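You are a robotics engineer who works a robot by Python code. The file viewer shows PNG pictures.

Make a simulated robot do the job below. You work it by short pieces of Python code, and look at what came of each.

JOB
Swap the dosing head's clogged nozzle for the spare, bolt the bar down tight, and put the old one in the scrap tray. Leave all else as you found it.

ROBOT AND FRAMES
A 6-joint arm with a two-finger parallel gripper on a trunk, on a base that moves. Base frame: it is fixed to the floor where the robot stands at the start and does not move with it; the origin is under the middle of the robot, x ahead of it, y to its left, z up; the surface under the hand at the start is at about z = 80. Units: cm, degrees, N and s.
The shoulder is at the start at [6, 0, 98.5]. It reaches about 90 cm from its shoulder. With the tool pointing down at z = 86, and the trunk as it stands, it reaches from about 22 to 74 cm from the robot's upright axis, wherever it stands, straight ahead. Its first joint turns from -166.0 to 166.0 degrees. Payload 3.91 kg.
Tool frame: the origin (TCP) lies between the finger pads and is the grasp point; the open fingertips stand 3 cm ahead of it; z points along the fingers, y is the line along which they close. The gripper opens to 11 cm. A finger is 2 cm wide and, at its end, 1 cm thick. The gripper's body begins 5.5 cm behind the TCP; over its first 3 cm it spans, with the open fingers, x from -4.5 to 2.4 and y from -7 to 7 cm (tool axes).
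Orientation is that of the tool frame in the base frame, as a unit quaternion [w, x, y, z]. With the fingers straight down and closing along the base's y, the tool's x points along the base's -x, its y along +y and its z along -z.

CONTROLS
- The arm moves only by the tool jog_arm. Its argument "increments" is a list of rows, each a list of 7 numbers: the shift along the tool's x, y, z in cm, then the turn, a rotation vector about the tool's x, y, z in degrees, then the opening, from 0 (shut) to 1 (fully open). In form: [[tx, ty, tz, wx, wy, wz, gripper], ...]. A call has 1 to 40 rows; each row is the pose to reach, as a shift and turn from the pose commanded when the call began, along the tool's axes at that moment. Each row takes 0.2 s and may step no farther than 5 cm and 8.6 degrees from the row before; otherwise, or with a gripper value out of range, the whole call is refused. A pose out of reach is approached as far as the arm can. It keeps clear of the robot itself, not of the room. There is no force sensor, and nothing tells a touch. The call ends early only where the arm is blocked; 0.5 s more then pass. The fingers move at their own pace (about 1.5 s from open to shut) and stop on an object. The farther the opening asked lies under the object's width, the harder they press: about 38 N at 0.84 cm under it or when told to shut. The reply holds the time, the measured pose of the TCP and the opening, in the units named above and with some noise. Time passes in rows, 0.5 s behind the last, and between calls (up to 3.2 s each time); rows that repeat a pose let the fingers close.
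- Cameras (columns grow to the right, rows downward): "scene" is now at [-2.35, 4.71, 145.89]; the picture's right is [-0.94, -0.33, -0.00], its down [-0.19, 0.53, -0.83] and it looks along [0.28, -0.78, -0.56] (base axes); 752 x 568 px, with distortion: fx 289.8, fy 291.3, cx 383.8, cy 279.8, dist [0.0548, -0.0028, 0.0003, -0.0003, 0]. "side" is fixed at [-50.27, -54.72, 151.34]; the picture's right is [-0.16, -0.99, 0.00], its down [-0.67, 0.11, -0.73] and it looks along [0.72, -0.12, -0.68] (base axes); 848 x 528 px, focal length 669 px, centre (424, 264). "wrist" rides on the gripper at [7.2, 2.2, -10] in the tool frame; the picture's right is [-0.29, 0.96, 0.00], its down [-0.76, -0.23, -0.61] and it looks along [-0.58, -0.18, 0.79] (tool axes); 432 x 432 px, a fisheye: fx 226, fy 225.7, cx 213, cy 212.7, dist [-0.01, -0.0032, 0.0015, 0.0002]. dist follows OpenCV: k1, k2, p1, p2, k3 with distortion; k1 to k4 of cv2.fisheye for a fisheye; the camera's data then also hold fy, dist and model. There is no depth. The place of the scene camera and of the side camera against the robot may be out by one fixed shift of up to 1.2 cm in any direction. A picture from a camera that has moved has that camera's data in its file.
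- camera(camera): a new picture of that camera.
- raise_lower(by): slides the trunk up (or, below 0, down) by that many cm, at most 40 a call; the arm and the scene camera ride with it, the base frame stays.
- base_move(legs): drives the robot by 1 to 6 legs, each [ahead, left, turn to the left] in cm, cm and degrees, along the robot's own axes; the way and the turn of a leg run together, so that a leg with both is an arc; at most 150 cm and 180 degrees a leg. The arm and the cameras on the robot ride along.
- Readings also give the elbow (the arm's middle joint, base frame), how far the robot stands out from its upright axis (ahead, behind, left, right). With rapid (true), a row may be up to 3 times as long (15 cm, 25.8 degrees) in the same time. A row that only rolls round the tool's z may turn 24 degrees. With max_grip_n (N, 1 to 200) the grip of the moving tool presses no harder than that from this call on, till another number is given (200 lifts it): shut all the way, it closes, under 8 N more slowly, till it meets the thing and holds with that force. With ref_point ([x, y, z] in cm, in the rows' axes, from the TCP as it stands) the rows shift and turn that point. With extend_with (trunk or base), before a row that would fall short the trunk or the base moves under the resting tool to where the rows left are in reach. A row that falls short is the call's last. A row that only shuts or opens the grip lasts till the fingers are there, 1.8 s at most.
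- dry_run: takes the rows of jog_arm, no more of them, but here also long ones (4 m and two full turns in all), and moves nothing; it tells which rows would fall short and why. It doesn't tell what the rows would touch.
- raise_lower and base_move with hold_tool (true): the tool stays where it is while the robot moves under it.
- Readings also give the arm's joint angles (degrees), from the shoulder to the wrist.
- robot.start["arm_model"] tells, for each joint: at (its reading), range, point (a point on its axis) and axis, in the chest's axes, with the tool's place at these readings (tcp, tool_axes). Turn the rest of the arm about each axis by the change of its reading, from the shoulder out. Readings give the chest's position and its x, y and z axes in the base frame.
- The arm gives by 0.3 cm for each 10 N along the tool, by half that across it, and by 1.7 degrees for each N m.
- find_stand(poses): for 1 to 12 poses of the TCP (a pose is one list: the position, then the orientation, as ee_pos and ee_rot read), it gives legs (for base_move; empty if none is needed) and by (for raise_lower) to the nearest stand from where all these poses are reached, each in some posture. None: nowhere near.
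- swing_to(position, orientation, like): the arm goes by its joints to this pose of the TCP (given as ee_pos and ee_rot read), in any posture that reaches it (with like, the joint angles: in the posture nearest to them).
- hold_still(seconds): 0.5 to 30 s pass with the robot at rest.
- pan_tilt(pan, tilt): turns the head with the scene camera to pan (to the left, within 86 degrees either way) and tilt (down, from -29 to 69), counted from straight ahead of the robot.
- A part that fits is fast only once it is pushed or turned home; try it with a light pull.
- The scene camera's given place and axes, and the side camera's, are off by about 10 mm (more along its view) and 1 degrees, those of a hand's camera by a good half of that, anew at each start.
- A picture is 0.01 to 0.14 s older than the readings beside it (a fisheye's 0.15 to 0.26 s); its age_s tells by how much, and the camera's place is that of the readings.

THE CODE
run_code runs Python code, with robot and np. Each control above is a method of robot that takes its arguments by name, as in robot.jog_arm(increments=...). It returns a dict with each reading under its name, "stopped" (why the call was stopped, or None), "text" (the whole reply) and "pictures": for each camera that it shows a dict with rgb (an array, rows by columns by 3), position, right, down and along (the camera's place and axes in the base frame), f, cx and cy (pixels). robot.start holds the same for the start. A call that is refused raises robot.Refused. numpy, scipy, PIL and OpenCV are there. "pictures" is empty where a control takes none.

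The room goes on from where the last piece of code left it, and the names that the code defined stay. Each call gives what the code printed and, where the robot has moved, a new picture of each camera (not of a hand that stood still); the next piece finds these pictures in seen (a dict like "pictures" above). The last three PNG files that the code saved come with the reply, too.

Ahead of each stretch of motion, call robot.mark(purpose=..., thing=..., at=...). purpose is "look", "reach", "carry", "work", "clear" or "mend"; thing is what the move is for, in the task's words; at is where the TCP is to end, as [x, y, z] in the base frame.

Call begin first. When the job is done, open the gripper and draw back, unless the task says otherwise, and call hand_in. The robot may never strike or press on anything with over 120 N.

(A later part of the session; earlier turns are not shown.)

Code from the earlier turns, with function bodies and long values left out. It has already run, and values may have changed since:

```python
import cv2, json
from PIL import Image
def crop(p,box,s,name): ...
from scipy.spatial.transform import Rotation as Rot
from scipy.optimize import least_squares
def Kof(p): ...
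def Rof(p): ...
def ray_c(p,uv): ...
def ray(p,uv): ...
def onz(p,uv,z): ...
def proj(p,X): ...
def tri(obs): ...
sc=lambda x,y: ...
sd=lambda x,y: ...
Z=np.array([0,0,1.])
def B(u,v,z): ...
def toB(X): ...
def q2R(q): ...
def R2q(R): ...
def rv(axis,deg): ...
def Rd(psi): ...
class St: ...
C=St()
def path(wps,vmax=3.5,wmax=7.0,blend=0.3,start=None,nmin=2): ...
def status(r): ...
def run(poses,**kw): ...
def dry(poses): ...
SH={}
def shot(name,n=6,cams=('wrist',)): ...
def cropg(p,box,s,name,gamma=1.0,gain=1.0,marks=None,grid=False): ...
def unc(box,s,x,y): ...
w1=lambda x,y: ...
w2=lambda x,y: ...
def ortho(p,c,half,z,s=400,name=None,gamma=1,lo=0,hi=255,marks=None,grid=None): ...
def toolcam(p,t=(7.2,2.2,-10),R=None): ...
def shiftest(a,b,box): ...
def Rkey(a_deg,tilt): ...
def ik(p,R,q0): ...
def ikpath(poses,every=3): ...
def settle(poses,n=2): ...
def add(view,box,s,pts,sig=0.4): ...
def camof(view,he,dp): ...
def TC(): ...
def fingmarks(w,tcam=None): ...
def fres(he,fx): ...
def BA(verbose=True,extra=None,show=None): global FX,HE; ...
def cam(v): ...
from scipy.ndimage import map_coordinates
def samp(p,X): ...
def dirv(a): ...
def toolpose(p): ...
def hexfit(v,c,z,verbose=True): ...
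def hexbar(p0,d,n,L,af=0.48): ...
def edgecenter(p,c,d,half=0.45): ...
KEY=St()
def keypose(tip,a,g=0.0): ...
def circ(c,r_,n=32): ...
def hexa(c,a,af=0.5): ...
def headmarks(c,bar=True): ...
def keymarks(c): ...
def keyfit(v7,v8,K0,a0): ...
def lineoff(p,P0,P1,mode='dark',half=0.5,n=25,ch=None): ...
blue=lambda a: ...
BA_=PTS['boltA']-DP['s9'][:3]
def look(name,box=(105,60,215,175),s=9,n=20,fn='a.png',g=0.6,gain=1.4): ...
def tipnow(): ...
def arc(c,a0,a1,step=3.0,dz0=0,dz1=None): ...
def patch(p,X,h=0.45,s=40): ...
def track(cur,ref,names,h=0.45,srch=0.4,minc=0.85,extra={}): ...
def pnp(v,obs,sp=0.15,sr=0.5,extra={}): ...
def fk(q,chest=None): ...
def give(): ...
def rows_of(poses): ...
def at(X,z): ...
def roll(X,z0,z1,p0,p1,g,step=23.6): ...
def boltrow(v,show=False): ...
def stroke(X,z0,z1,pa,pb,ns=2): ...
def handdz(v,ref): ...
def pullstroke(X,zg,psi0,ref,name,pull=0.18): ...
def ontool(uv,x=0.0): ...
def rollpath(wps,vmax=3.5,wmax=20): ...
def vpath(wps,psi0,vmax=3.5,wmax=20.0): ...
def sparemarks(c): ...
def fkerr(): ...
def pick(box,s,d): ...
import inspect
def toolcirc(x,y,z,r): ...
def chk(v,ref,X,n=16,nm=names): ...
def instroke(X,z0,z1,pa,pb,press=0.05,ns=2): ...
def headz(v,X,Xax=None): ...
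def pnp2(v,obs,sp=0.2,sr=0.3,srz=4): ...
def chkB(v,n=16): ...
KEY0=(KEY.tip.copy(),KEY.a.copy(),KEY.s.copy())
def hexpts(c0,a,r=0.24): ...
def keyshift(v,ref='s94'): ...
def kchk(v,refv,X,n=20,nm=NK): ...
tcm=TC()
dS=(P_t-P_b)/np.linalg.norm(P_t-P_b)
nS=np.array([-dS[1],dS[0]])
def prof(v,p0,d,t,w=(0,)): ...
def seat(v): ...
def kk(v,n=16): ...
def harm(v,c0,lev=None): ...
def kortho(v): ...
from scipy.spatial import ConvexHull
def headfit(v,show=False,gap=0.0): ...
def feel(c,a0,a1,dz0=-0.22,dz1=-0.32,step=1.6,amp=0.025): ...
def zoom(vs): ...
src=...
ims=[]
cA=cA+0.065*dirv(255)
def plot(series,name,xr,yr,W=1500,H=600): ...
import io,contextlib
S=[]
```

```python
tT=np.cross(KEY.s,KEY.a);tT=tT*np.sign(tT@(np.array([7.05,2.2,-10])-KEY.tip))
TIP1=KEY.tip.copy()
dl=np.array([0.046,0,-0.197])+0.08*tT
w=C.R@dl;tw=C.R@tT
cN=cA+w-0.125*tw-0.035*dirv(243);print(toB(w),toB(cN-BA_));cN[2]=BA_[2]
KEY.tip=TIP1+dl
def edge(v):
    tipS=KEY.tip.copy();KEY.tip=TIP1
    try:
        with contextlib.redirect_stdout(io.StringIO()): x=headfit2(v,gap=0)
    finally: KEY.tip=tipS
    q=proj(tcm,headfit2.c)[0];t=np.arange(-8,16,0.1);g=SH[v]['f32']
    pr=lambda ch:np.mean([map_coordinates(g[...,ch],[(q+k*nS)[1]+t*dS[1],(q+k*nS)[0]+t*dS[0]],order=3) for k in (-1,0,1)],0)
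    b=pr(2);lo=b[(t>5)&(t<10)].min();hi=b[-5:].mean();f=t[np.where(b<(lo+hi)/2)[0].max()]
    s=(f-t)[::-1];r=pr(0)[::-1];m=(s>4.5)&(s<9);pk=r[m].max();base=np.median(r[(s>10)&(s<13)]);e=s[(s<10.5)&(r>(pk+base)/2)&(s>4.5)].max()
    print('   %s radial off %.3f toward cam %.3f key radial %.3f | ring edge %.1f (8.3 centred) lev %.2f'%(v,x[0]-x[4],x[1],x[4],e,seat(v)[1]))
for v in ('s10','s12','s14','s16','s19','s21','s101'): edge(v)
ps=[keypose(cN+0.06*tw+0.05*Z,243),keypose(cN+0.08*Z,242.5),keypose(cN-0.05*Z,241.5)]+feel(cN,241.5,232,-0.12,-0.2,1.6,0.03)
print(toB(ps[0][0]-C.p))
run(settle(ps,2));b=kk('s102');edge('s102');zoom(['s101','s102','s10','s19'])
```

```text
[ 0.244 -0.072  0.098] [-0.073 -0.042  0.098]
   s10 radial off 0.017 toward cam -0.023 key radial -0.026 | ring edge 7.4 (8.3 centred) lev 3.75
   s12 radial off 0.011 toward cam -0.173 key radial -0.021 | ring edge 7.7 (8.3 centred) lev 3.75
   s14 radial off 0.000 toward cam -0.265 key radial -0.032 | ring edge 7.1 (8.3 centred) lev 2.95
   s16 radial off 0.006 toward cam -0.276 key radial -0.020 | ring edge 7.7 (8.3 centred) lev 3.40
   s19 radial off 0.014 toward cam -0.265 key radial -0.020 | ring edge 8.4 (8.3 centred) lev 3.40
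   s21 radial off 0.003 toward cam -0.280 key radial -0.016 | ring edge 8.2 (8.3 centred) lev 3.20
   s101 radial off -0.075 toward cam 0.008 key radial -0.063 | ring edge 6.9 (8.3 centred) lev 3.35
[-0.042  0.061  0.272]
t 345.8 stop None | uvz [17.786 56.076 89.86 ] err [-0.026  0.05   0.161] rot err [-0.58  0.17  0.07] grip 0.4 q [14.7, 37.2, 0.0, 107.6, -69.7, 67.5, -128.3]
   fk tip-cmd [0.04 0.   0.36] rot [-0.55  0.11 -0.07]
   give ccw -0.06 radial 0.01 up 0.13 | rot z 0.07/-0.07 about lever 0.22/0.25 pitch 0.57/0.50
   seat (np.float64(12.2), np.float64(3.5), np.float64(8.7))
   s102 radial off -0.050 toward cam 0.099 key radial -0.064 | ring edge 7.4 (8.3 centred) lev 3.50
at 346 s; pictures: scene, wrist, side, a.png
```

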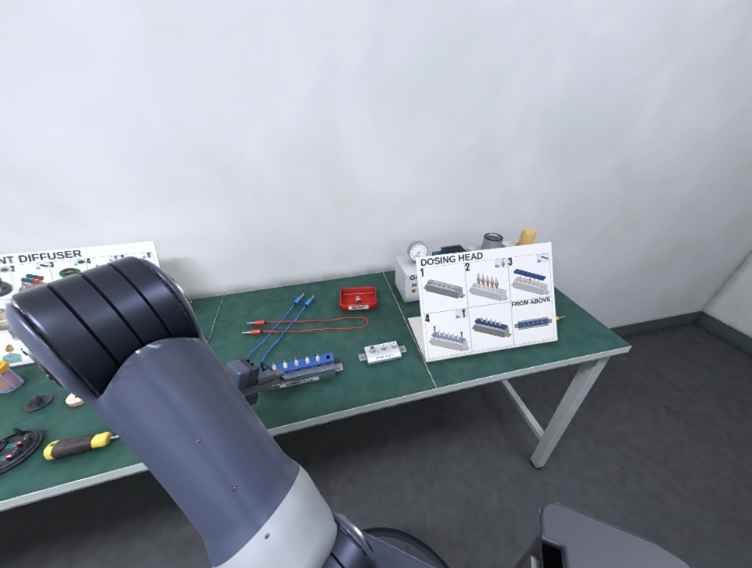

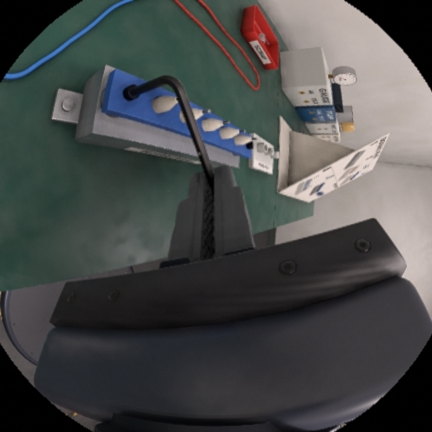

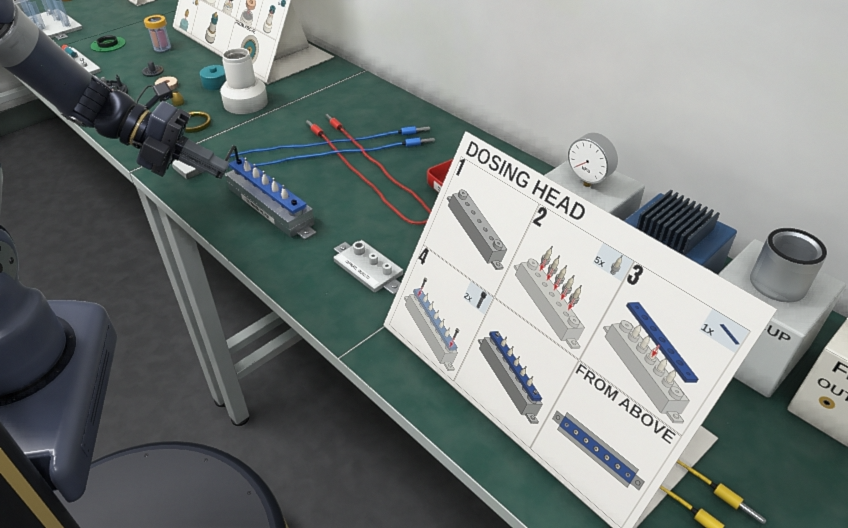

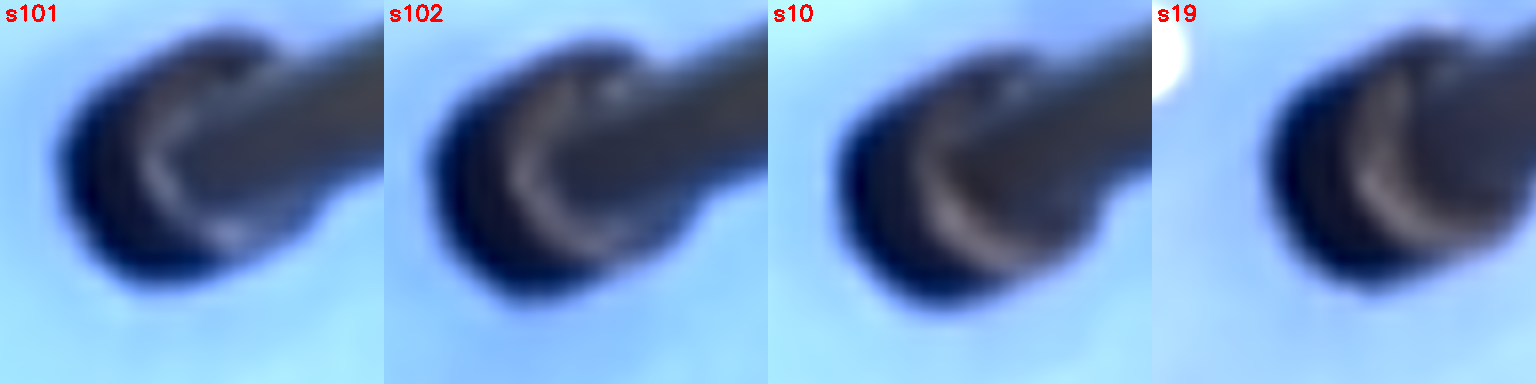

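```python
cN=cN-0.035*dirv(232)
run(settle(feel(cN,232,218,-0.15,-0.22,1.75,0.03),2));b=kk('s103');edge('s103');zoom(['s102','s103','s10','s19'])
```

```text
t 347.9 stop None | uvz [16.261 57.006 89.92 ] err [-0.049  0.042  0.241] rot err [-0.26  0.2   0.04] grip 0.4 q [18.3, 33.4, 0.0, 115.9, -85.6, 57.2, -126.0]
   fk tip-cmd [ 0.14 -0.01  0.31] rot [-0.27  0.08 -0.01]
   give ccw -0.11 radial -0.09 up 0.12 | rot z 0.04/-0.01 about lever 0.08/0.16 pitch 0.32/0.23
   seat (np.float64(11.75), np.float64(8.95), np.float64(2.8))
   s103 radial off -0.004 toward cam 0.058 key radial -0.070 | ring edge 7.1 (8.3 centred) lev 8.95
at 348 s; pictures: scene, wrist, side, a.png
```

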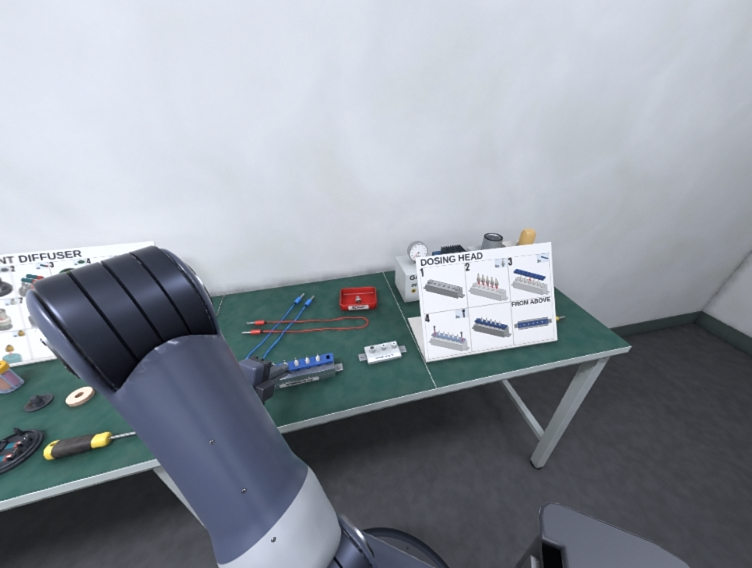

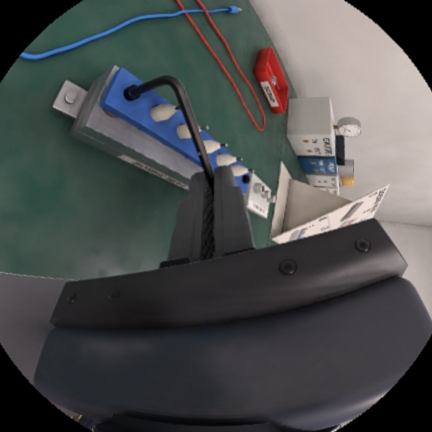

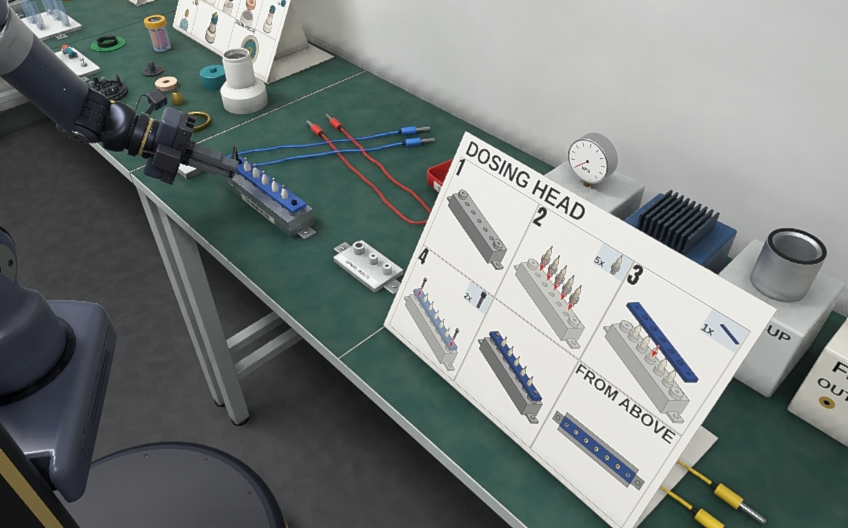

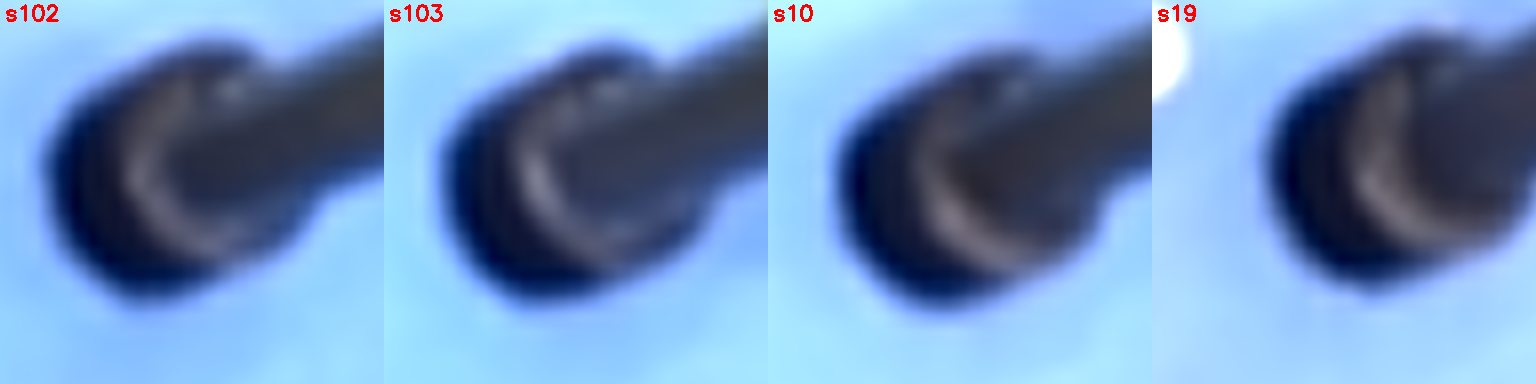

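```python
robot.mark(purpose="look",thing="hex key",at=keypose(cN+1.3*Z,218)[0].round(2).tolist())
run(settle([keypose(cN+d*Z,218) for d in (0.2,0.8,1.3)],3));tipnow();shot('s104',30)
KS=KEY.tip.copy();KEY.tip=TIP1;mk=keymarks(None);KEY.tip=KS
ims=[]
for v in ('s104','s24','s93'):
    b=cropg(SH[v],(108,78,148,112),16,None,0.8,2.0,marks=mk[:1]);cv2.putText(b,v,(5,20),0,0.7,(255,0,0),2);ims.append(b)
Image.fromarray(np.hstack(ims)).save('a.png')
Image.fromarray(np.hstack([cropg(SH[v],(120,65,230,190),8,None,0.7,1.3,marks=mk) for v in ('s104','s94')])).save('b.png')
```

```text
t 349.2 stop None | uvz [16.308 57.062 91.25 ] err [-0.003  0.099  0.051] rot err [ 0.25 -0.24 -0.21] grip 0.4 q [18.4, 31.0, 0.0, 115.6, -83.5, 57.6, -129.9]
   fk tip-cmd [-0.02 -0.06  0.12] rot [ 0.17 -0.34 -0.16]
at 349 s; pictures: scene, wrist, side, a.png, b.png
```

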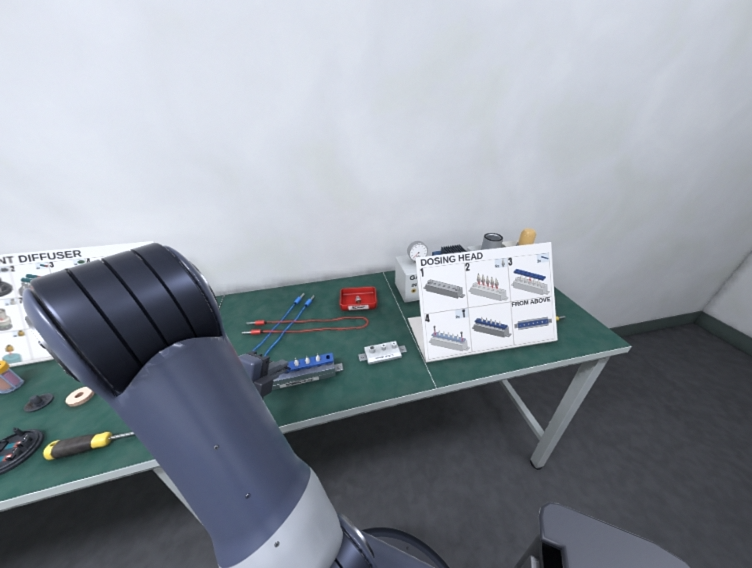

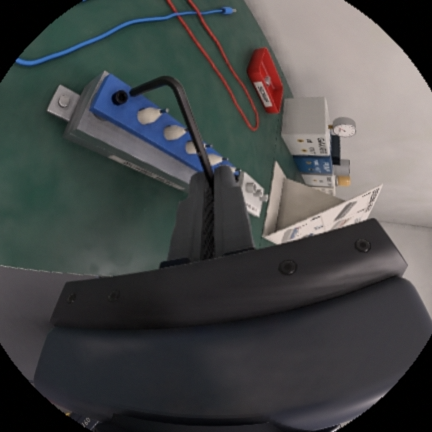

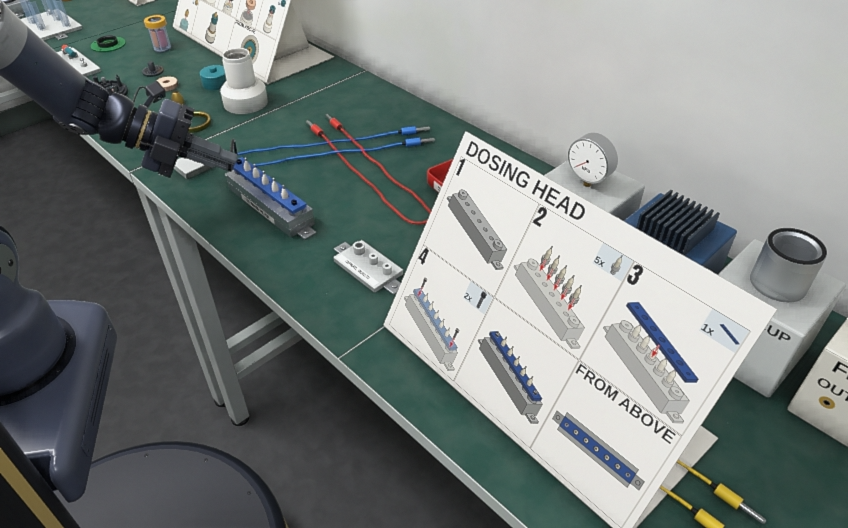

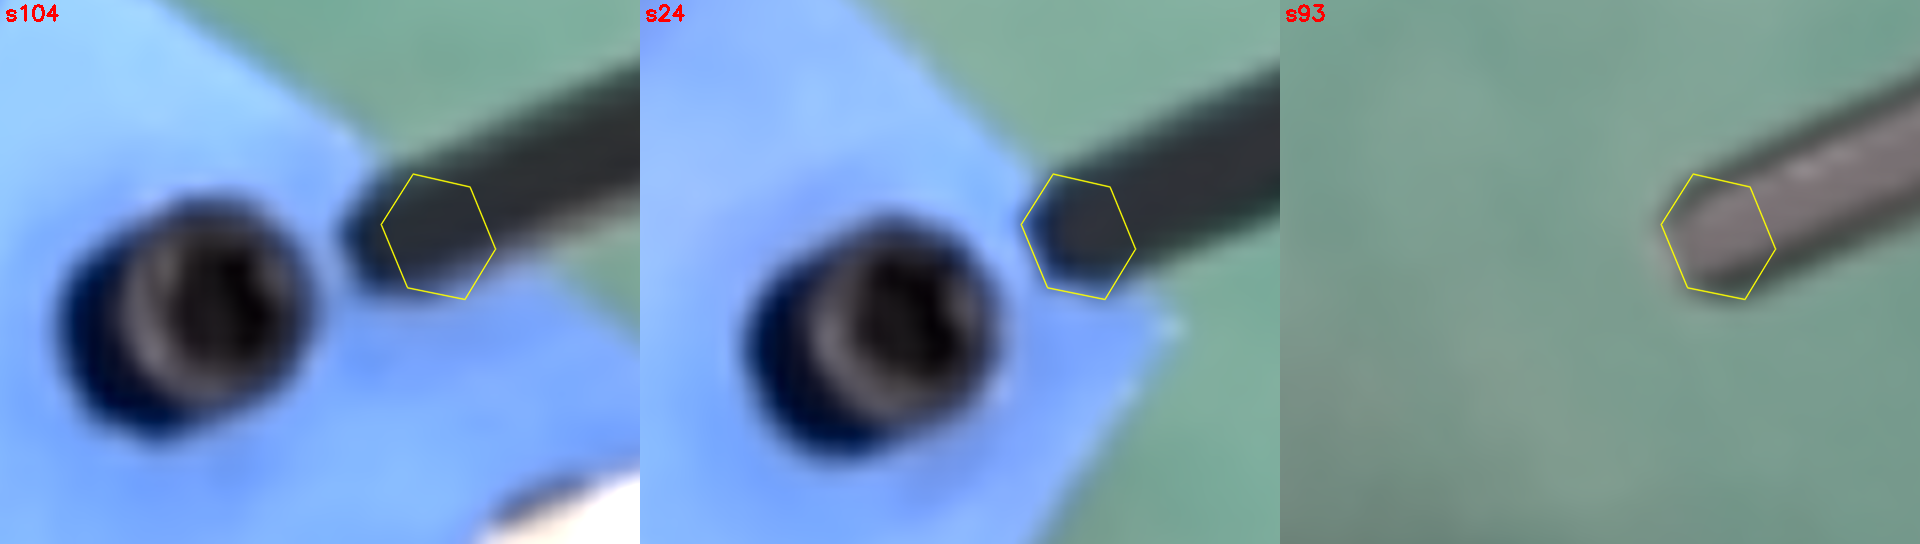

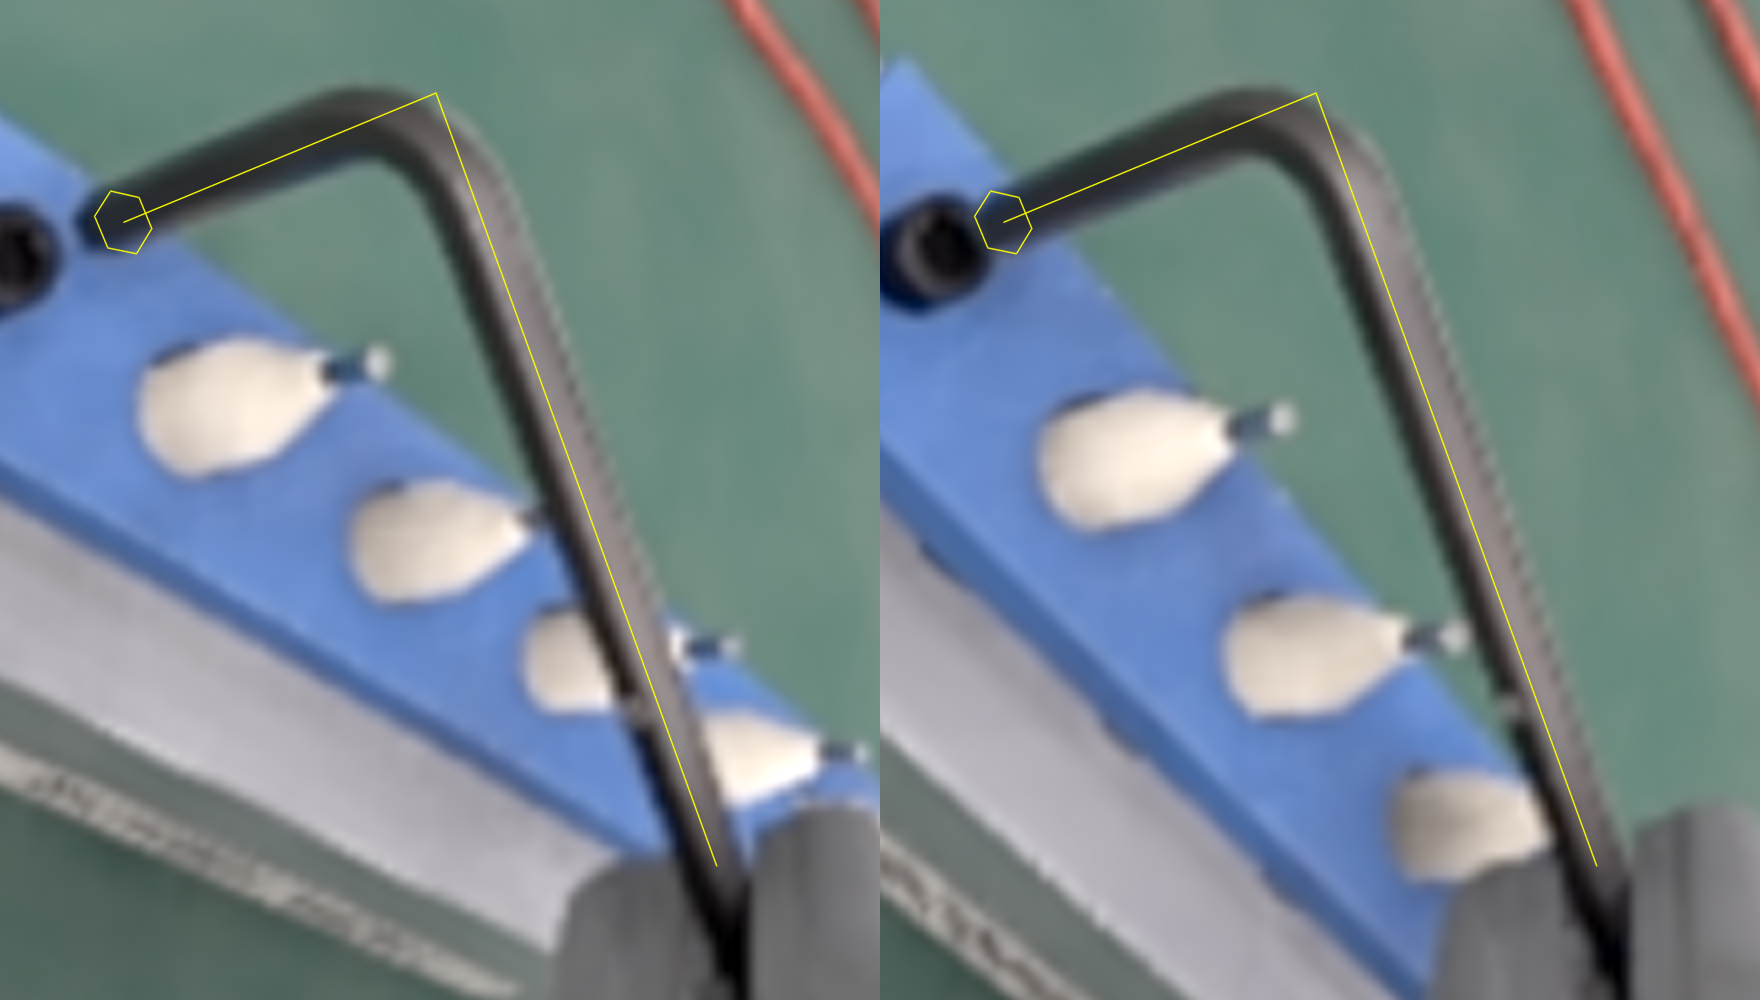

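```python
G0=np.array([0,0,2.33])
def keygeom(x):
    R=Rot.from_rotvec([0,x[1],0]).as_matrix()@Rot.from_rotvec(x[0]*KEY0[1]).as_matrix()
    K=TIP1-3.3*KEY0[2];Gp=K+K[0]*KEY0[1]
    f=lambda P:(np.array(P)-Gp)@R.T+Gp+np.array([x[2],x[3],0])
    return f(K),R@KEY0[1],R@KEY0[2]
def keysil(x,L=3.3):
    K,a,s=keygeom(x);m=np.cross(s,a)
    A=proj(tcm,np.r_[hexbar(K,s,m,0.8)[0],hexbar(K,s,m,L)[0]]);Bq=proj(tcm,np.r_[hexbar(K,a,m,0.9)[0],hexbar(K,a,m,3.4)[0]])
    return A[ConvexHull(A).vertices],Bq[ConvexHull(Bq).vertices]
def sdp(poly,P):
    e=np.roll(poly,-1,0)-poly;n=np.c_[e[:,1],-e[:,0]];n/=np.linalg.norm(n,axis=1)[:,None]+1e-12
    d=((P[:,None,:]-poly[None])*n[None]).sum(2);return d.max(1),n[d.argmax(1)]
def keyedges(v,x):
    K,a,s=keygeom(x);g=SH[v]['f32'][...,1:].max(2);out=[]
    t=np.arange(0.5,7.5,0.05)
    def e(p,d,tt=t):
        pr=map_coordinates(g,[p[1]+tt*d[1],p[0]+tt*d[0]],order=3);gr=np.gradient(pr);i=np.argmax(gr);return p+tt[i]*d,gr[i]*20
    for k,(dirn,ls) in enumerate(((s,np.arange(1.2,3.0,0.3)),(a,np.arange(1.2,3.1,0.3)))):
        for l in ls:
            p=proj(tcm,K+l*dirn)[0];d=proj(tcm,K+(l+0.1)*dirn)[0]-p;d/=np.linalg.norm(d);n=np.array([-d[1],d[0]])
            for sg in (1,-1): q,w=e(p,sg*n);out.append((k,q,w))
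    p=proj(tcm,K+3.25*s)[0];d=proj(tcm,K+3.35*s)[0]-p;d/=np.linalg.norm(d)
    for an in (-50,-30,-15,0,15,30,50):
        r=np.radians(an);dd=np.array([d[0]*np.cos(r)-d[1]*np.sin(r),d[0]*np.sin(r)+d[1]*np.cos(r)]);q,w=e(p,dd,np.arange(0.5,6,0.05));out.append((2,q,w))
    return out
def keyrefit(v,x0):
    x=np.r_[x0,0.0]
    for it in range(3):
        E=[e for e in keyedges(v,x) if e[2]>8];P=np.array([e[1] for e in E]);kd=np.array([e[0] for e in E])
        def f(x):
            A,Bq=keysil(x);r=np.where(kd==1,sdp(Bq,P)[0],sdp(A,P)[0])-x[4];return np.r_[r/0.25,x[3]/0.01,x[2]/0.03]
        s=least_squares(f,x,loss='soft_l1',x_scale=[.01,.01,.05,.05,.3]);x=s.x
    print(v,'roll %.1f thy %.1f dx %.3f dy %.3f bias %.2f rms %.2f n %d'%(np.degrees(x[0]),np.degrees(x[1]),x[2],x[3],x[4],0.25*np.sqrt((s.fun[:-2]**2).mean()),len(P)));return x,P
res={}
for v in ('s93','s25','s17','s104'):
    best=None
    x,P=keyrefit(v,np.array([0.0 if v!='s104' else np.sign((keygeom([0.1,0,0,0])[2]-KEY0[2])@tT)*0.08,0,0,0]));res[v]=(x,P)
    K,a,s=keygeom(x);print('    tip',(K+3.3*s).round(3),'d',(K+3.3*s-TIP1).round(3),'toward cam %.2f'%((K+3.3*s-TIP1)@tT))
Image.fromarray(np.hstack([cropg(SH[v],(122,68,200,130),12,None,0.7,1.4,marks=[np.r_[p,p[:1]] for p in keysil(res[v][0])]+list(res[v][1])) for v in ('s93','s104')])).save('a.png')
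```

```text
s93 roll 0.7 thy 0.9 dx -0.009 dy -0.009 bias -0.17 rms 0.14 n 33
    tip [ 7.053 -2.784  3.892] d [ 0.015  0.01  -0.073] toward cam 0.06
s25 roll 0.4 thy 0.5 dx 0.037 dy -0.003 bias -0.02 rms 0.91 n 32
    tip [ 7.088 -2.785  3.929] d [ 0.051  0.009 -0.036] toward cam 0.03
s17 roll 1.7 thy 1.0 dx 0.025 dy -0.006 bias -0.08 rms 0.17 n 30
    tip [ 7.091 -2.752  3.927] d [ 0.053  0.043 -0.037] toward cam 0.01
s104 roll -0.9 thy 2.7 dx -0.002 dy -0.009 bias -0.17 rms 0.88 n 32
    tip [ 7.104 -2.83   3.58 ] d [ 0.066 -0.036 -0.385] toward cam 0.35
at 349 s; pictures: a.png
```

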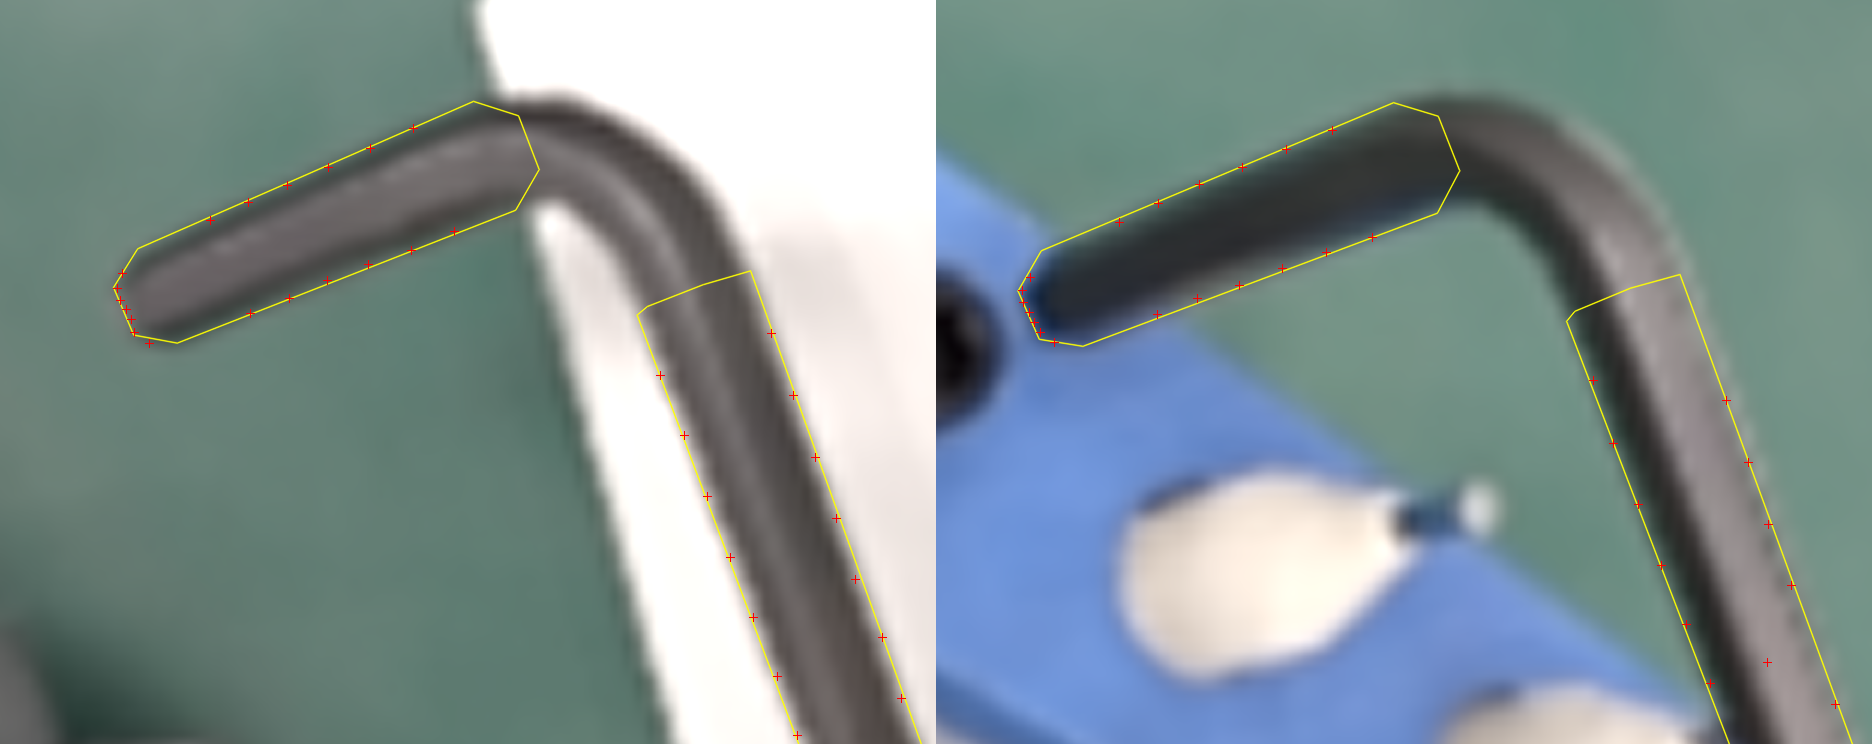

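```python
xd=res['s104'][0][:4]-res['s93'][0][:4]*0.7
K,a,s=keygeom(xd);KEY.tip=K+3.3*s;KEY.a=a;KEY.s=s;tT=np.cross(KEY.s,KEY.a);tT=tT*np.sign(tT@(np.array([7.05,2.2,-10])-KEY.tip))
print(KEY.tip,KEY.a,KEY.s,'cmd tip',toB(C.p+C.R@KEY.tip-BA_))
sN,aN=KEY.s.copy(),KEY.a.copy()
for gap in (1.25,1.3,1.35):
    x=headfit2('s104',gap=gap);print('   socket (commanded frame)',toB(C.p+C.R@headfit2.c-BA_).round(3))
# where the head was in the frames with the tip resting on it
for v in ('s100','s101','s102','s103'):
    x=headfit2(v,gap=0);p=SH[v];print('   ',toB(p['cp']+p['cR']@headfit2.c-BA_).round(3))
```

```text
[ 7.095 -2.836  3.631] [-0.999 -0.005  0.04 ] [ 0.023 -0.878  0.479] cmd tip [-0.005 -0.054  1.332]
s104 head-tip: toward hand -0.053 toward cam -0.104 | r 0.460 h 0.51 key radial -0.020 -> radial off -0.033 rms 9.6 lev 0.00
   socket (commanded frame) [0.013 0.051 0.081]
s104 head-tip: toward hand -0.052 toward cam -0.143 | r 0.462 h 0.51 key radial -0.020 -> radial off -0.032 rms 9.6 lev 0.00
   socket (commanded frame) [-0.009  0.081  0.03 ]
s104 head-tip: toward hand -0.051 toward cam -0.182 | r 0.464 h 0.51 key radial -0.020 -> radial off -0.031 rms 9.6 lev 0.00
   socket (commanded frame) [-0.032  0.112 -0.021]
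s100 head-tip: toward hand 0.101 toward cam -0.182 | r 0.468 h 0.51 key radial -0.012 -> radial off 0.114 rms 6.5 lev 0.00
    [-0.094 -0.063 -0.196]
s101 head-tip: toward hand -0.065 toward cam -0.204 | r 0.464 h 0.51 key radial -0.018 -> radial off -0.047 rms 6.9 lev 0.00
    [-0.066  0.009 -0.194]
s102 head-tip: toward hand -0.044 toward cam -0.112 | r 0.466 h 0.50 key radial -0.017 -> radial off -0.026 rms 6.1 lev 0.00
    [-0.077  0.036 -0.17 ]
s103 head-tip: toward hand -0.002 toward cam -0.153 | r 0.464 h 0.51 key radial -0.023 -> radial off 0.020 rms 8.4 lev 0.00
    [-0.094  0.071 -0.192]
at 349 s; pictures: none, as the robot has not moved
```

```python
cN=BA_+B(-0.025,0.06,0)
def kstate(v):
    with contextlib.redirect_stdout(io.StringIO()): x=headfit2(v,gap=0)
    print('   %s head-tip: radial %.3f toward cam %.3f key radial %.3f'%(v,x[0]-x[4],x[1],x[4]))
robot.mark(purpose="work",thing="bolt",at=keypose(cN-0.3*Z,226)[0].round(2).tolist())
ps=[keypose(cN+d*Z,a) for d,a in ((0.9,218),(0.45,218),(0.15,218),(0.0,218.5),(-0.1,219.5))]+feel(cN,219.5,229,-0.14,-0.18,1.9,0.025)
run(settle(ps,2));shot('s105',16);tipnow();give();kstate('s105');zoom(['s103','s105','s10','s19'])
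```

```text
t 351.7 stop None | uvz [17.7   56.272 89.95 ] err [-0.108  0.064  0.181] rot err [-0.27  0.14  0.11] grip 0.39 q [14.5, 37.8, 0.0, 107.7, -71.1, 68.1, -128.7]
   fk tip-cmd [ 0.06 -0.04  0.26] rot [-0.33  0.1   0.03]
   give ccw -0.07 radial 0.02 up 0.05 | rot z 0.11/0.03 about lever 0.07/0.14 pitch 0.30/0.32
   s105 head-tip: radial 0.028 toward cam -0.045 key radial -0.024
at 352 s; pictures: scene, wrist, side, a.png
```

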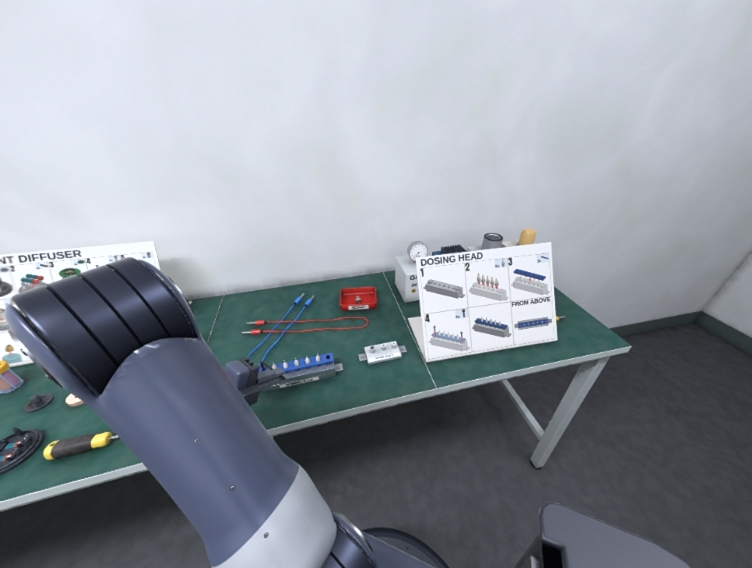

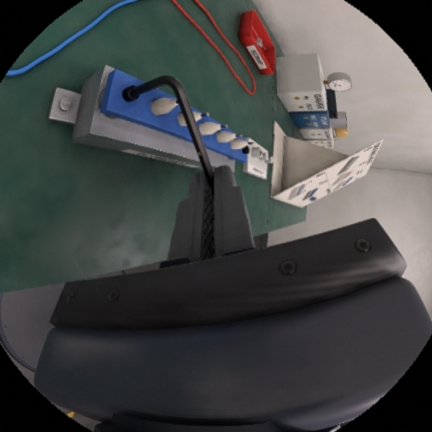

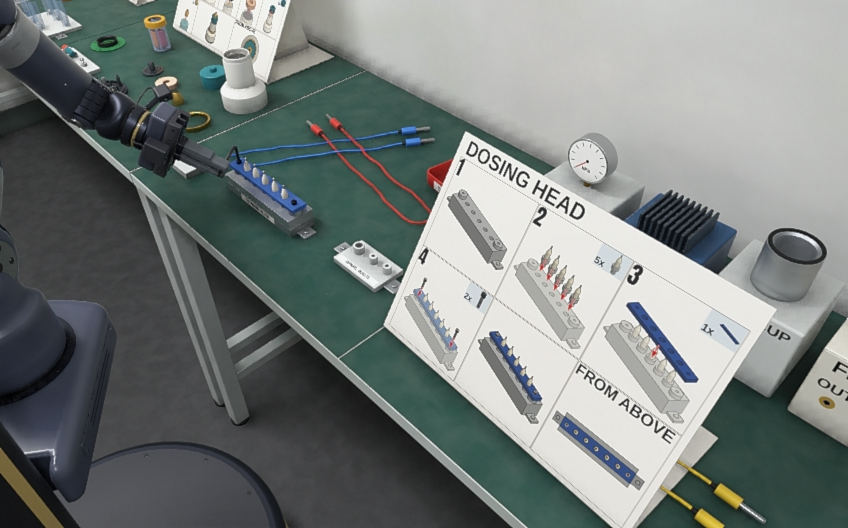

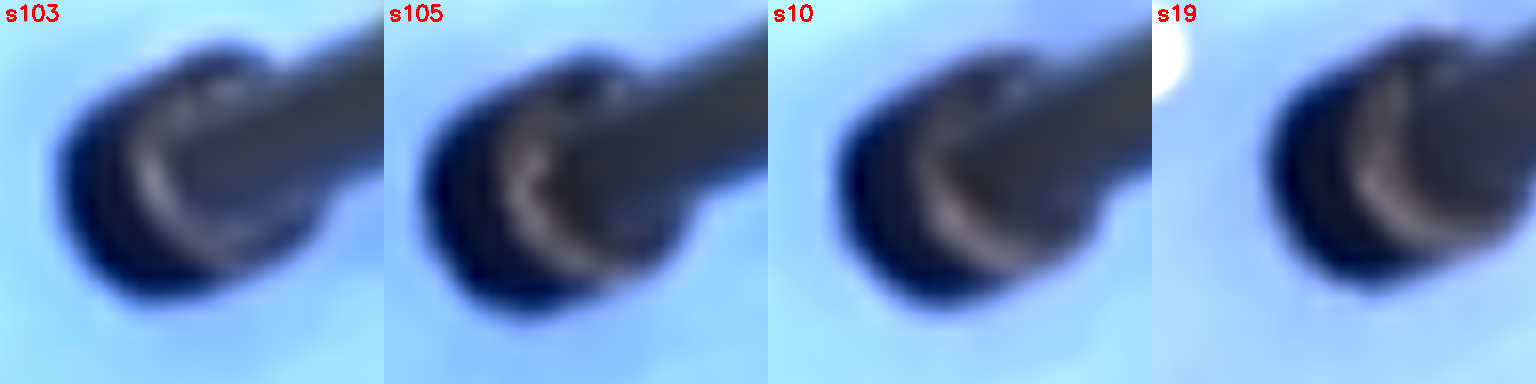

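```python
run(settle(arc(cN,229,245,2.0,-0.2,-0.25),2));shot('s106',16);tipnow();give();kstate('s106');zoom(['s105','s106','s10','s19'])
```

```text
t 353.8 stop None | uvz [19.751 55.583 89.88 ] err [ 0.013 -0.055  0.181] rot err [-0.6  -0.14 -0.19] grip 0.39 q [13.2, 43.2, 0.0, 96.2, -57.1, 80.4, -129.4]
   fk tip-cmd [ 0.03 -0.03  0.31] rot [-0.51 -0.1  -0.15]
   give ccw -0.08 radial 0.04 up 0.09 | rot z -0.19/-0.15 about lever 0.38/0.31 pitch 0.48/0.42
   s106 head-tip: radial 0.025 toward cam -0.092 key radial -0.034
at 354 s; pictures: scene, wrist, side, a.png
```

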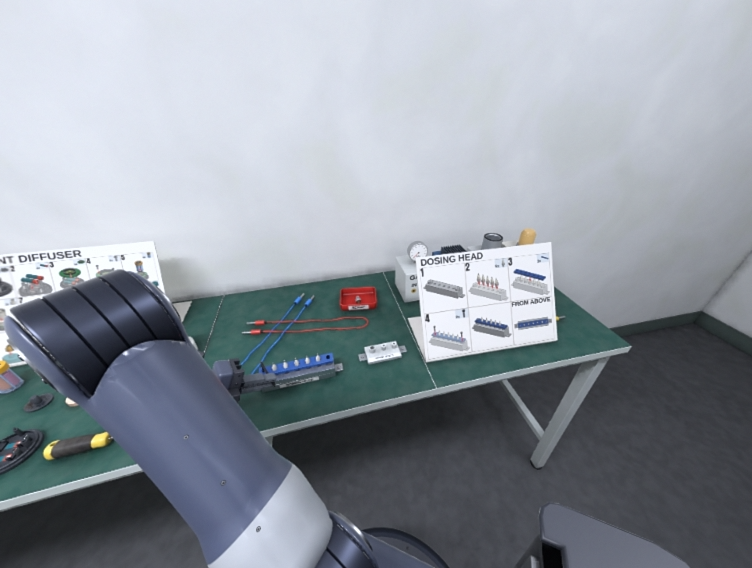

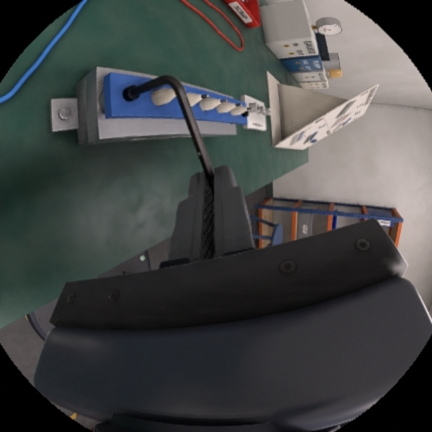

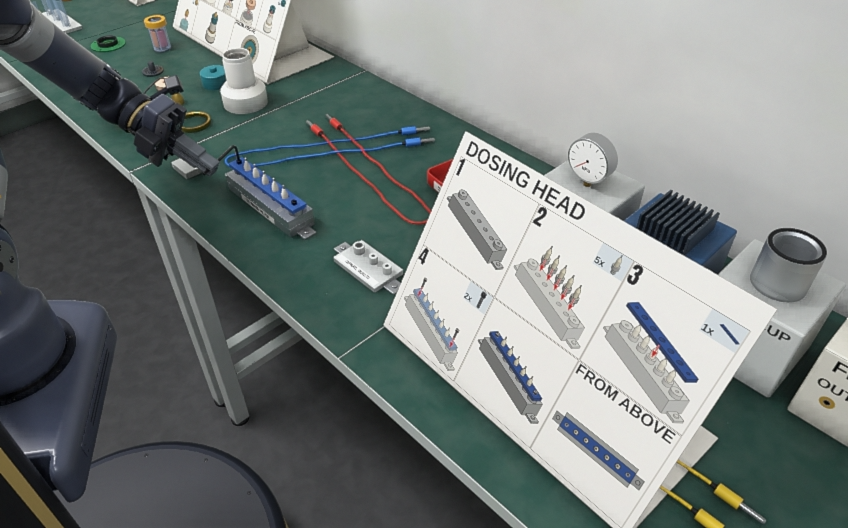

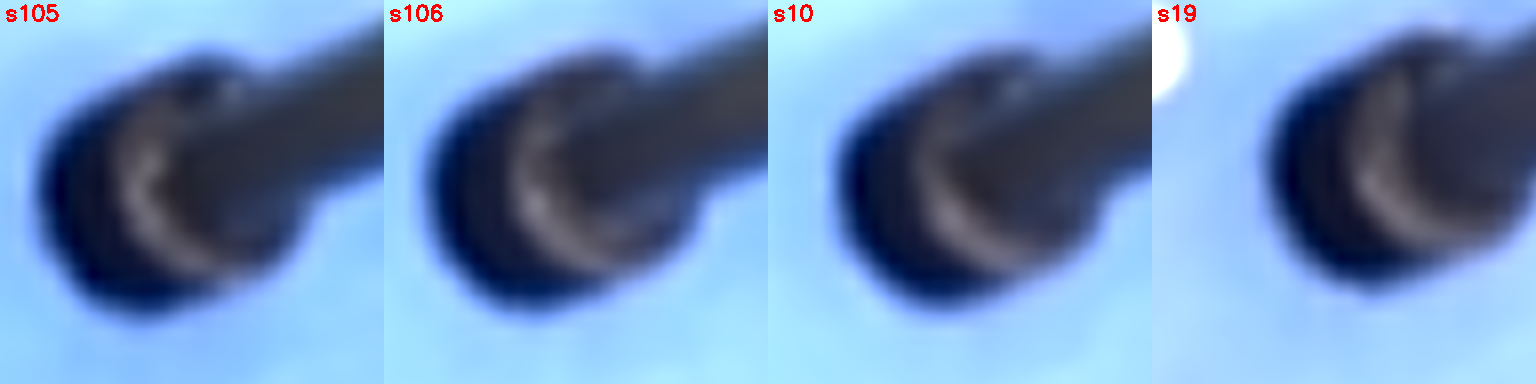

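```python
run(settle(arc(cN,245,261,2.0,-0.24,-0.26),2));shot('s107',16);tipnow();give();kstate('s107');zoom(['s106','s107','s10','s19'])
```

```text
t 355.9 stop None | uvz [21.738 55.711 89.81 ] err [-0.012  0.09   0.121] rot err [-0.35 -0.19 -0.06] grip 0.39 q [14.2, 48.9, 0.0, 83.8, -46.3, 92.6, -128.2]
   fk tip-cmd [ 0.05 -0.03  0.36] rot [-0.46 -0.15 -0.11]
   give ccw -0.09 radial 0.05 up 0.14 | rot z -0.06/-0.11 about lever 0.24/0.23 pitch 0.31/0.43
   s107 head-tip: radial 0.021 toward cam -0.118 key radial -0.032
at 356 s; pictures: scene, wrist, side, a.png
```

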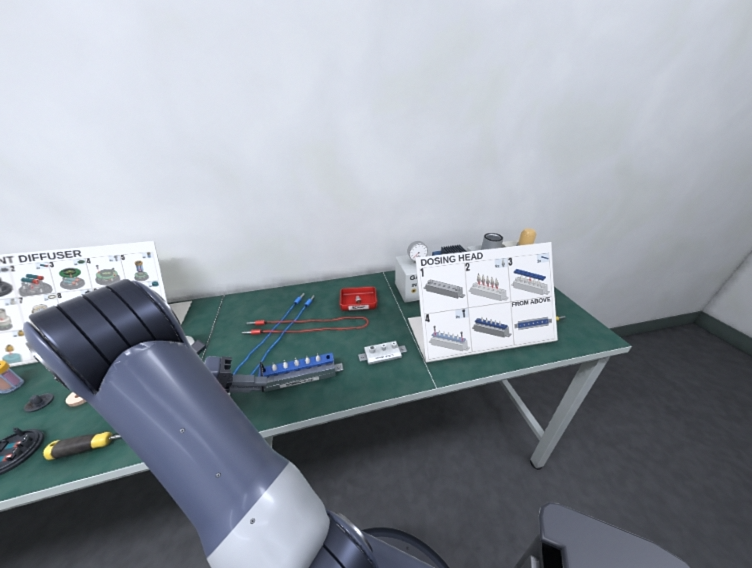

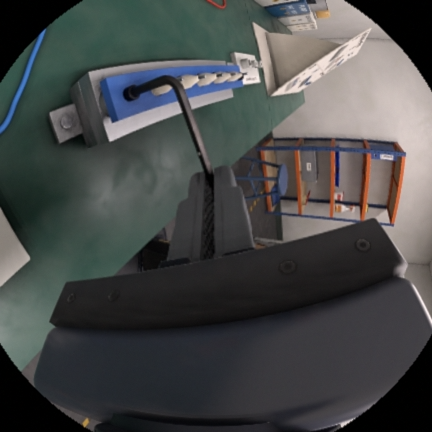

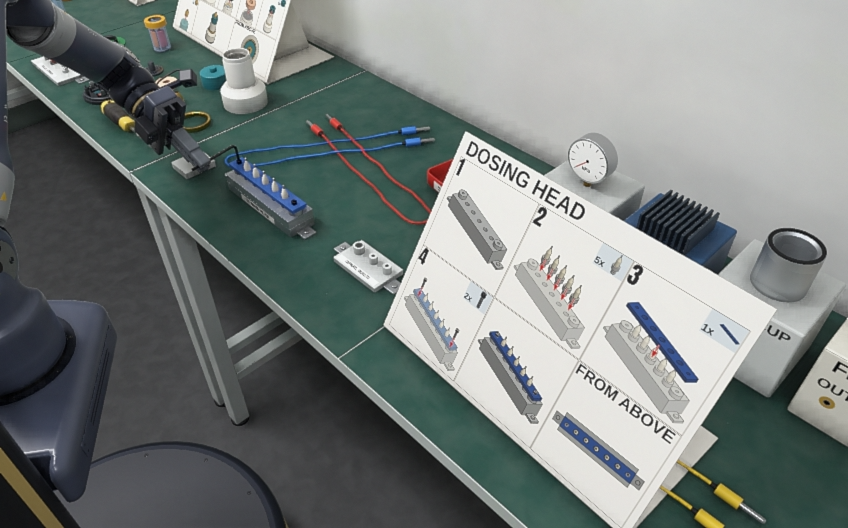

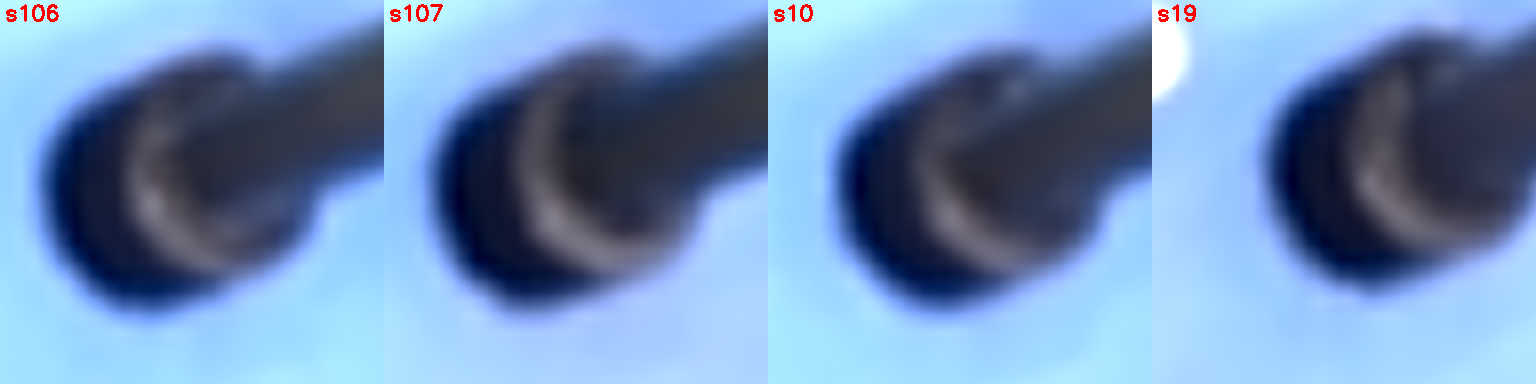

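```python
run(settle(arc(cN,261,275,2.0,-0.26,-0.26),2));shot('s108',16);tipnow();give();kstate('s108');zoom(['s107','s108','s10','s19'])
```

```text
t 357.9 stop None | uvz [23.401 56.186 89.7  ] err [-0.055  0.123  0.011] rot err [ 0.04  0.06 -0.  ] grip 0.38 q [16.4, 54.3, 0.0, 72.5, -38.1, 103.0, -125.8]
   fk tip-cmd [ 0.06 -0.04  0.2 ] rot [ 0.   -0.02 -0.05]
   give ccw -0.06 radial 0.04 up 0.03 | rot z -0.00/-0.05 about lever -0.06/0.02 pitch -0.05/0.00
   s108 head-tip: radial 0.001 toward cam -0.272 key radial -0.019
at 358 s; pictures: scene, wrist, side, a.png
```

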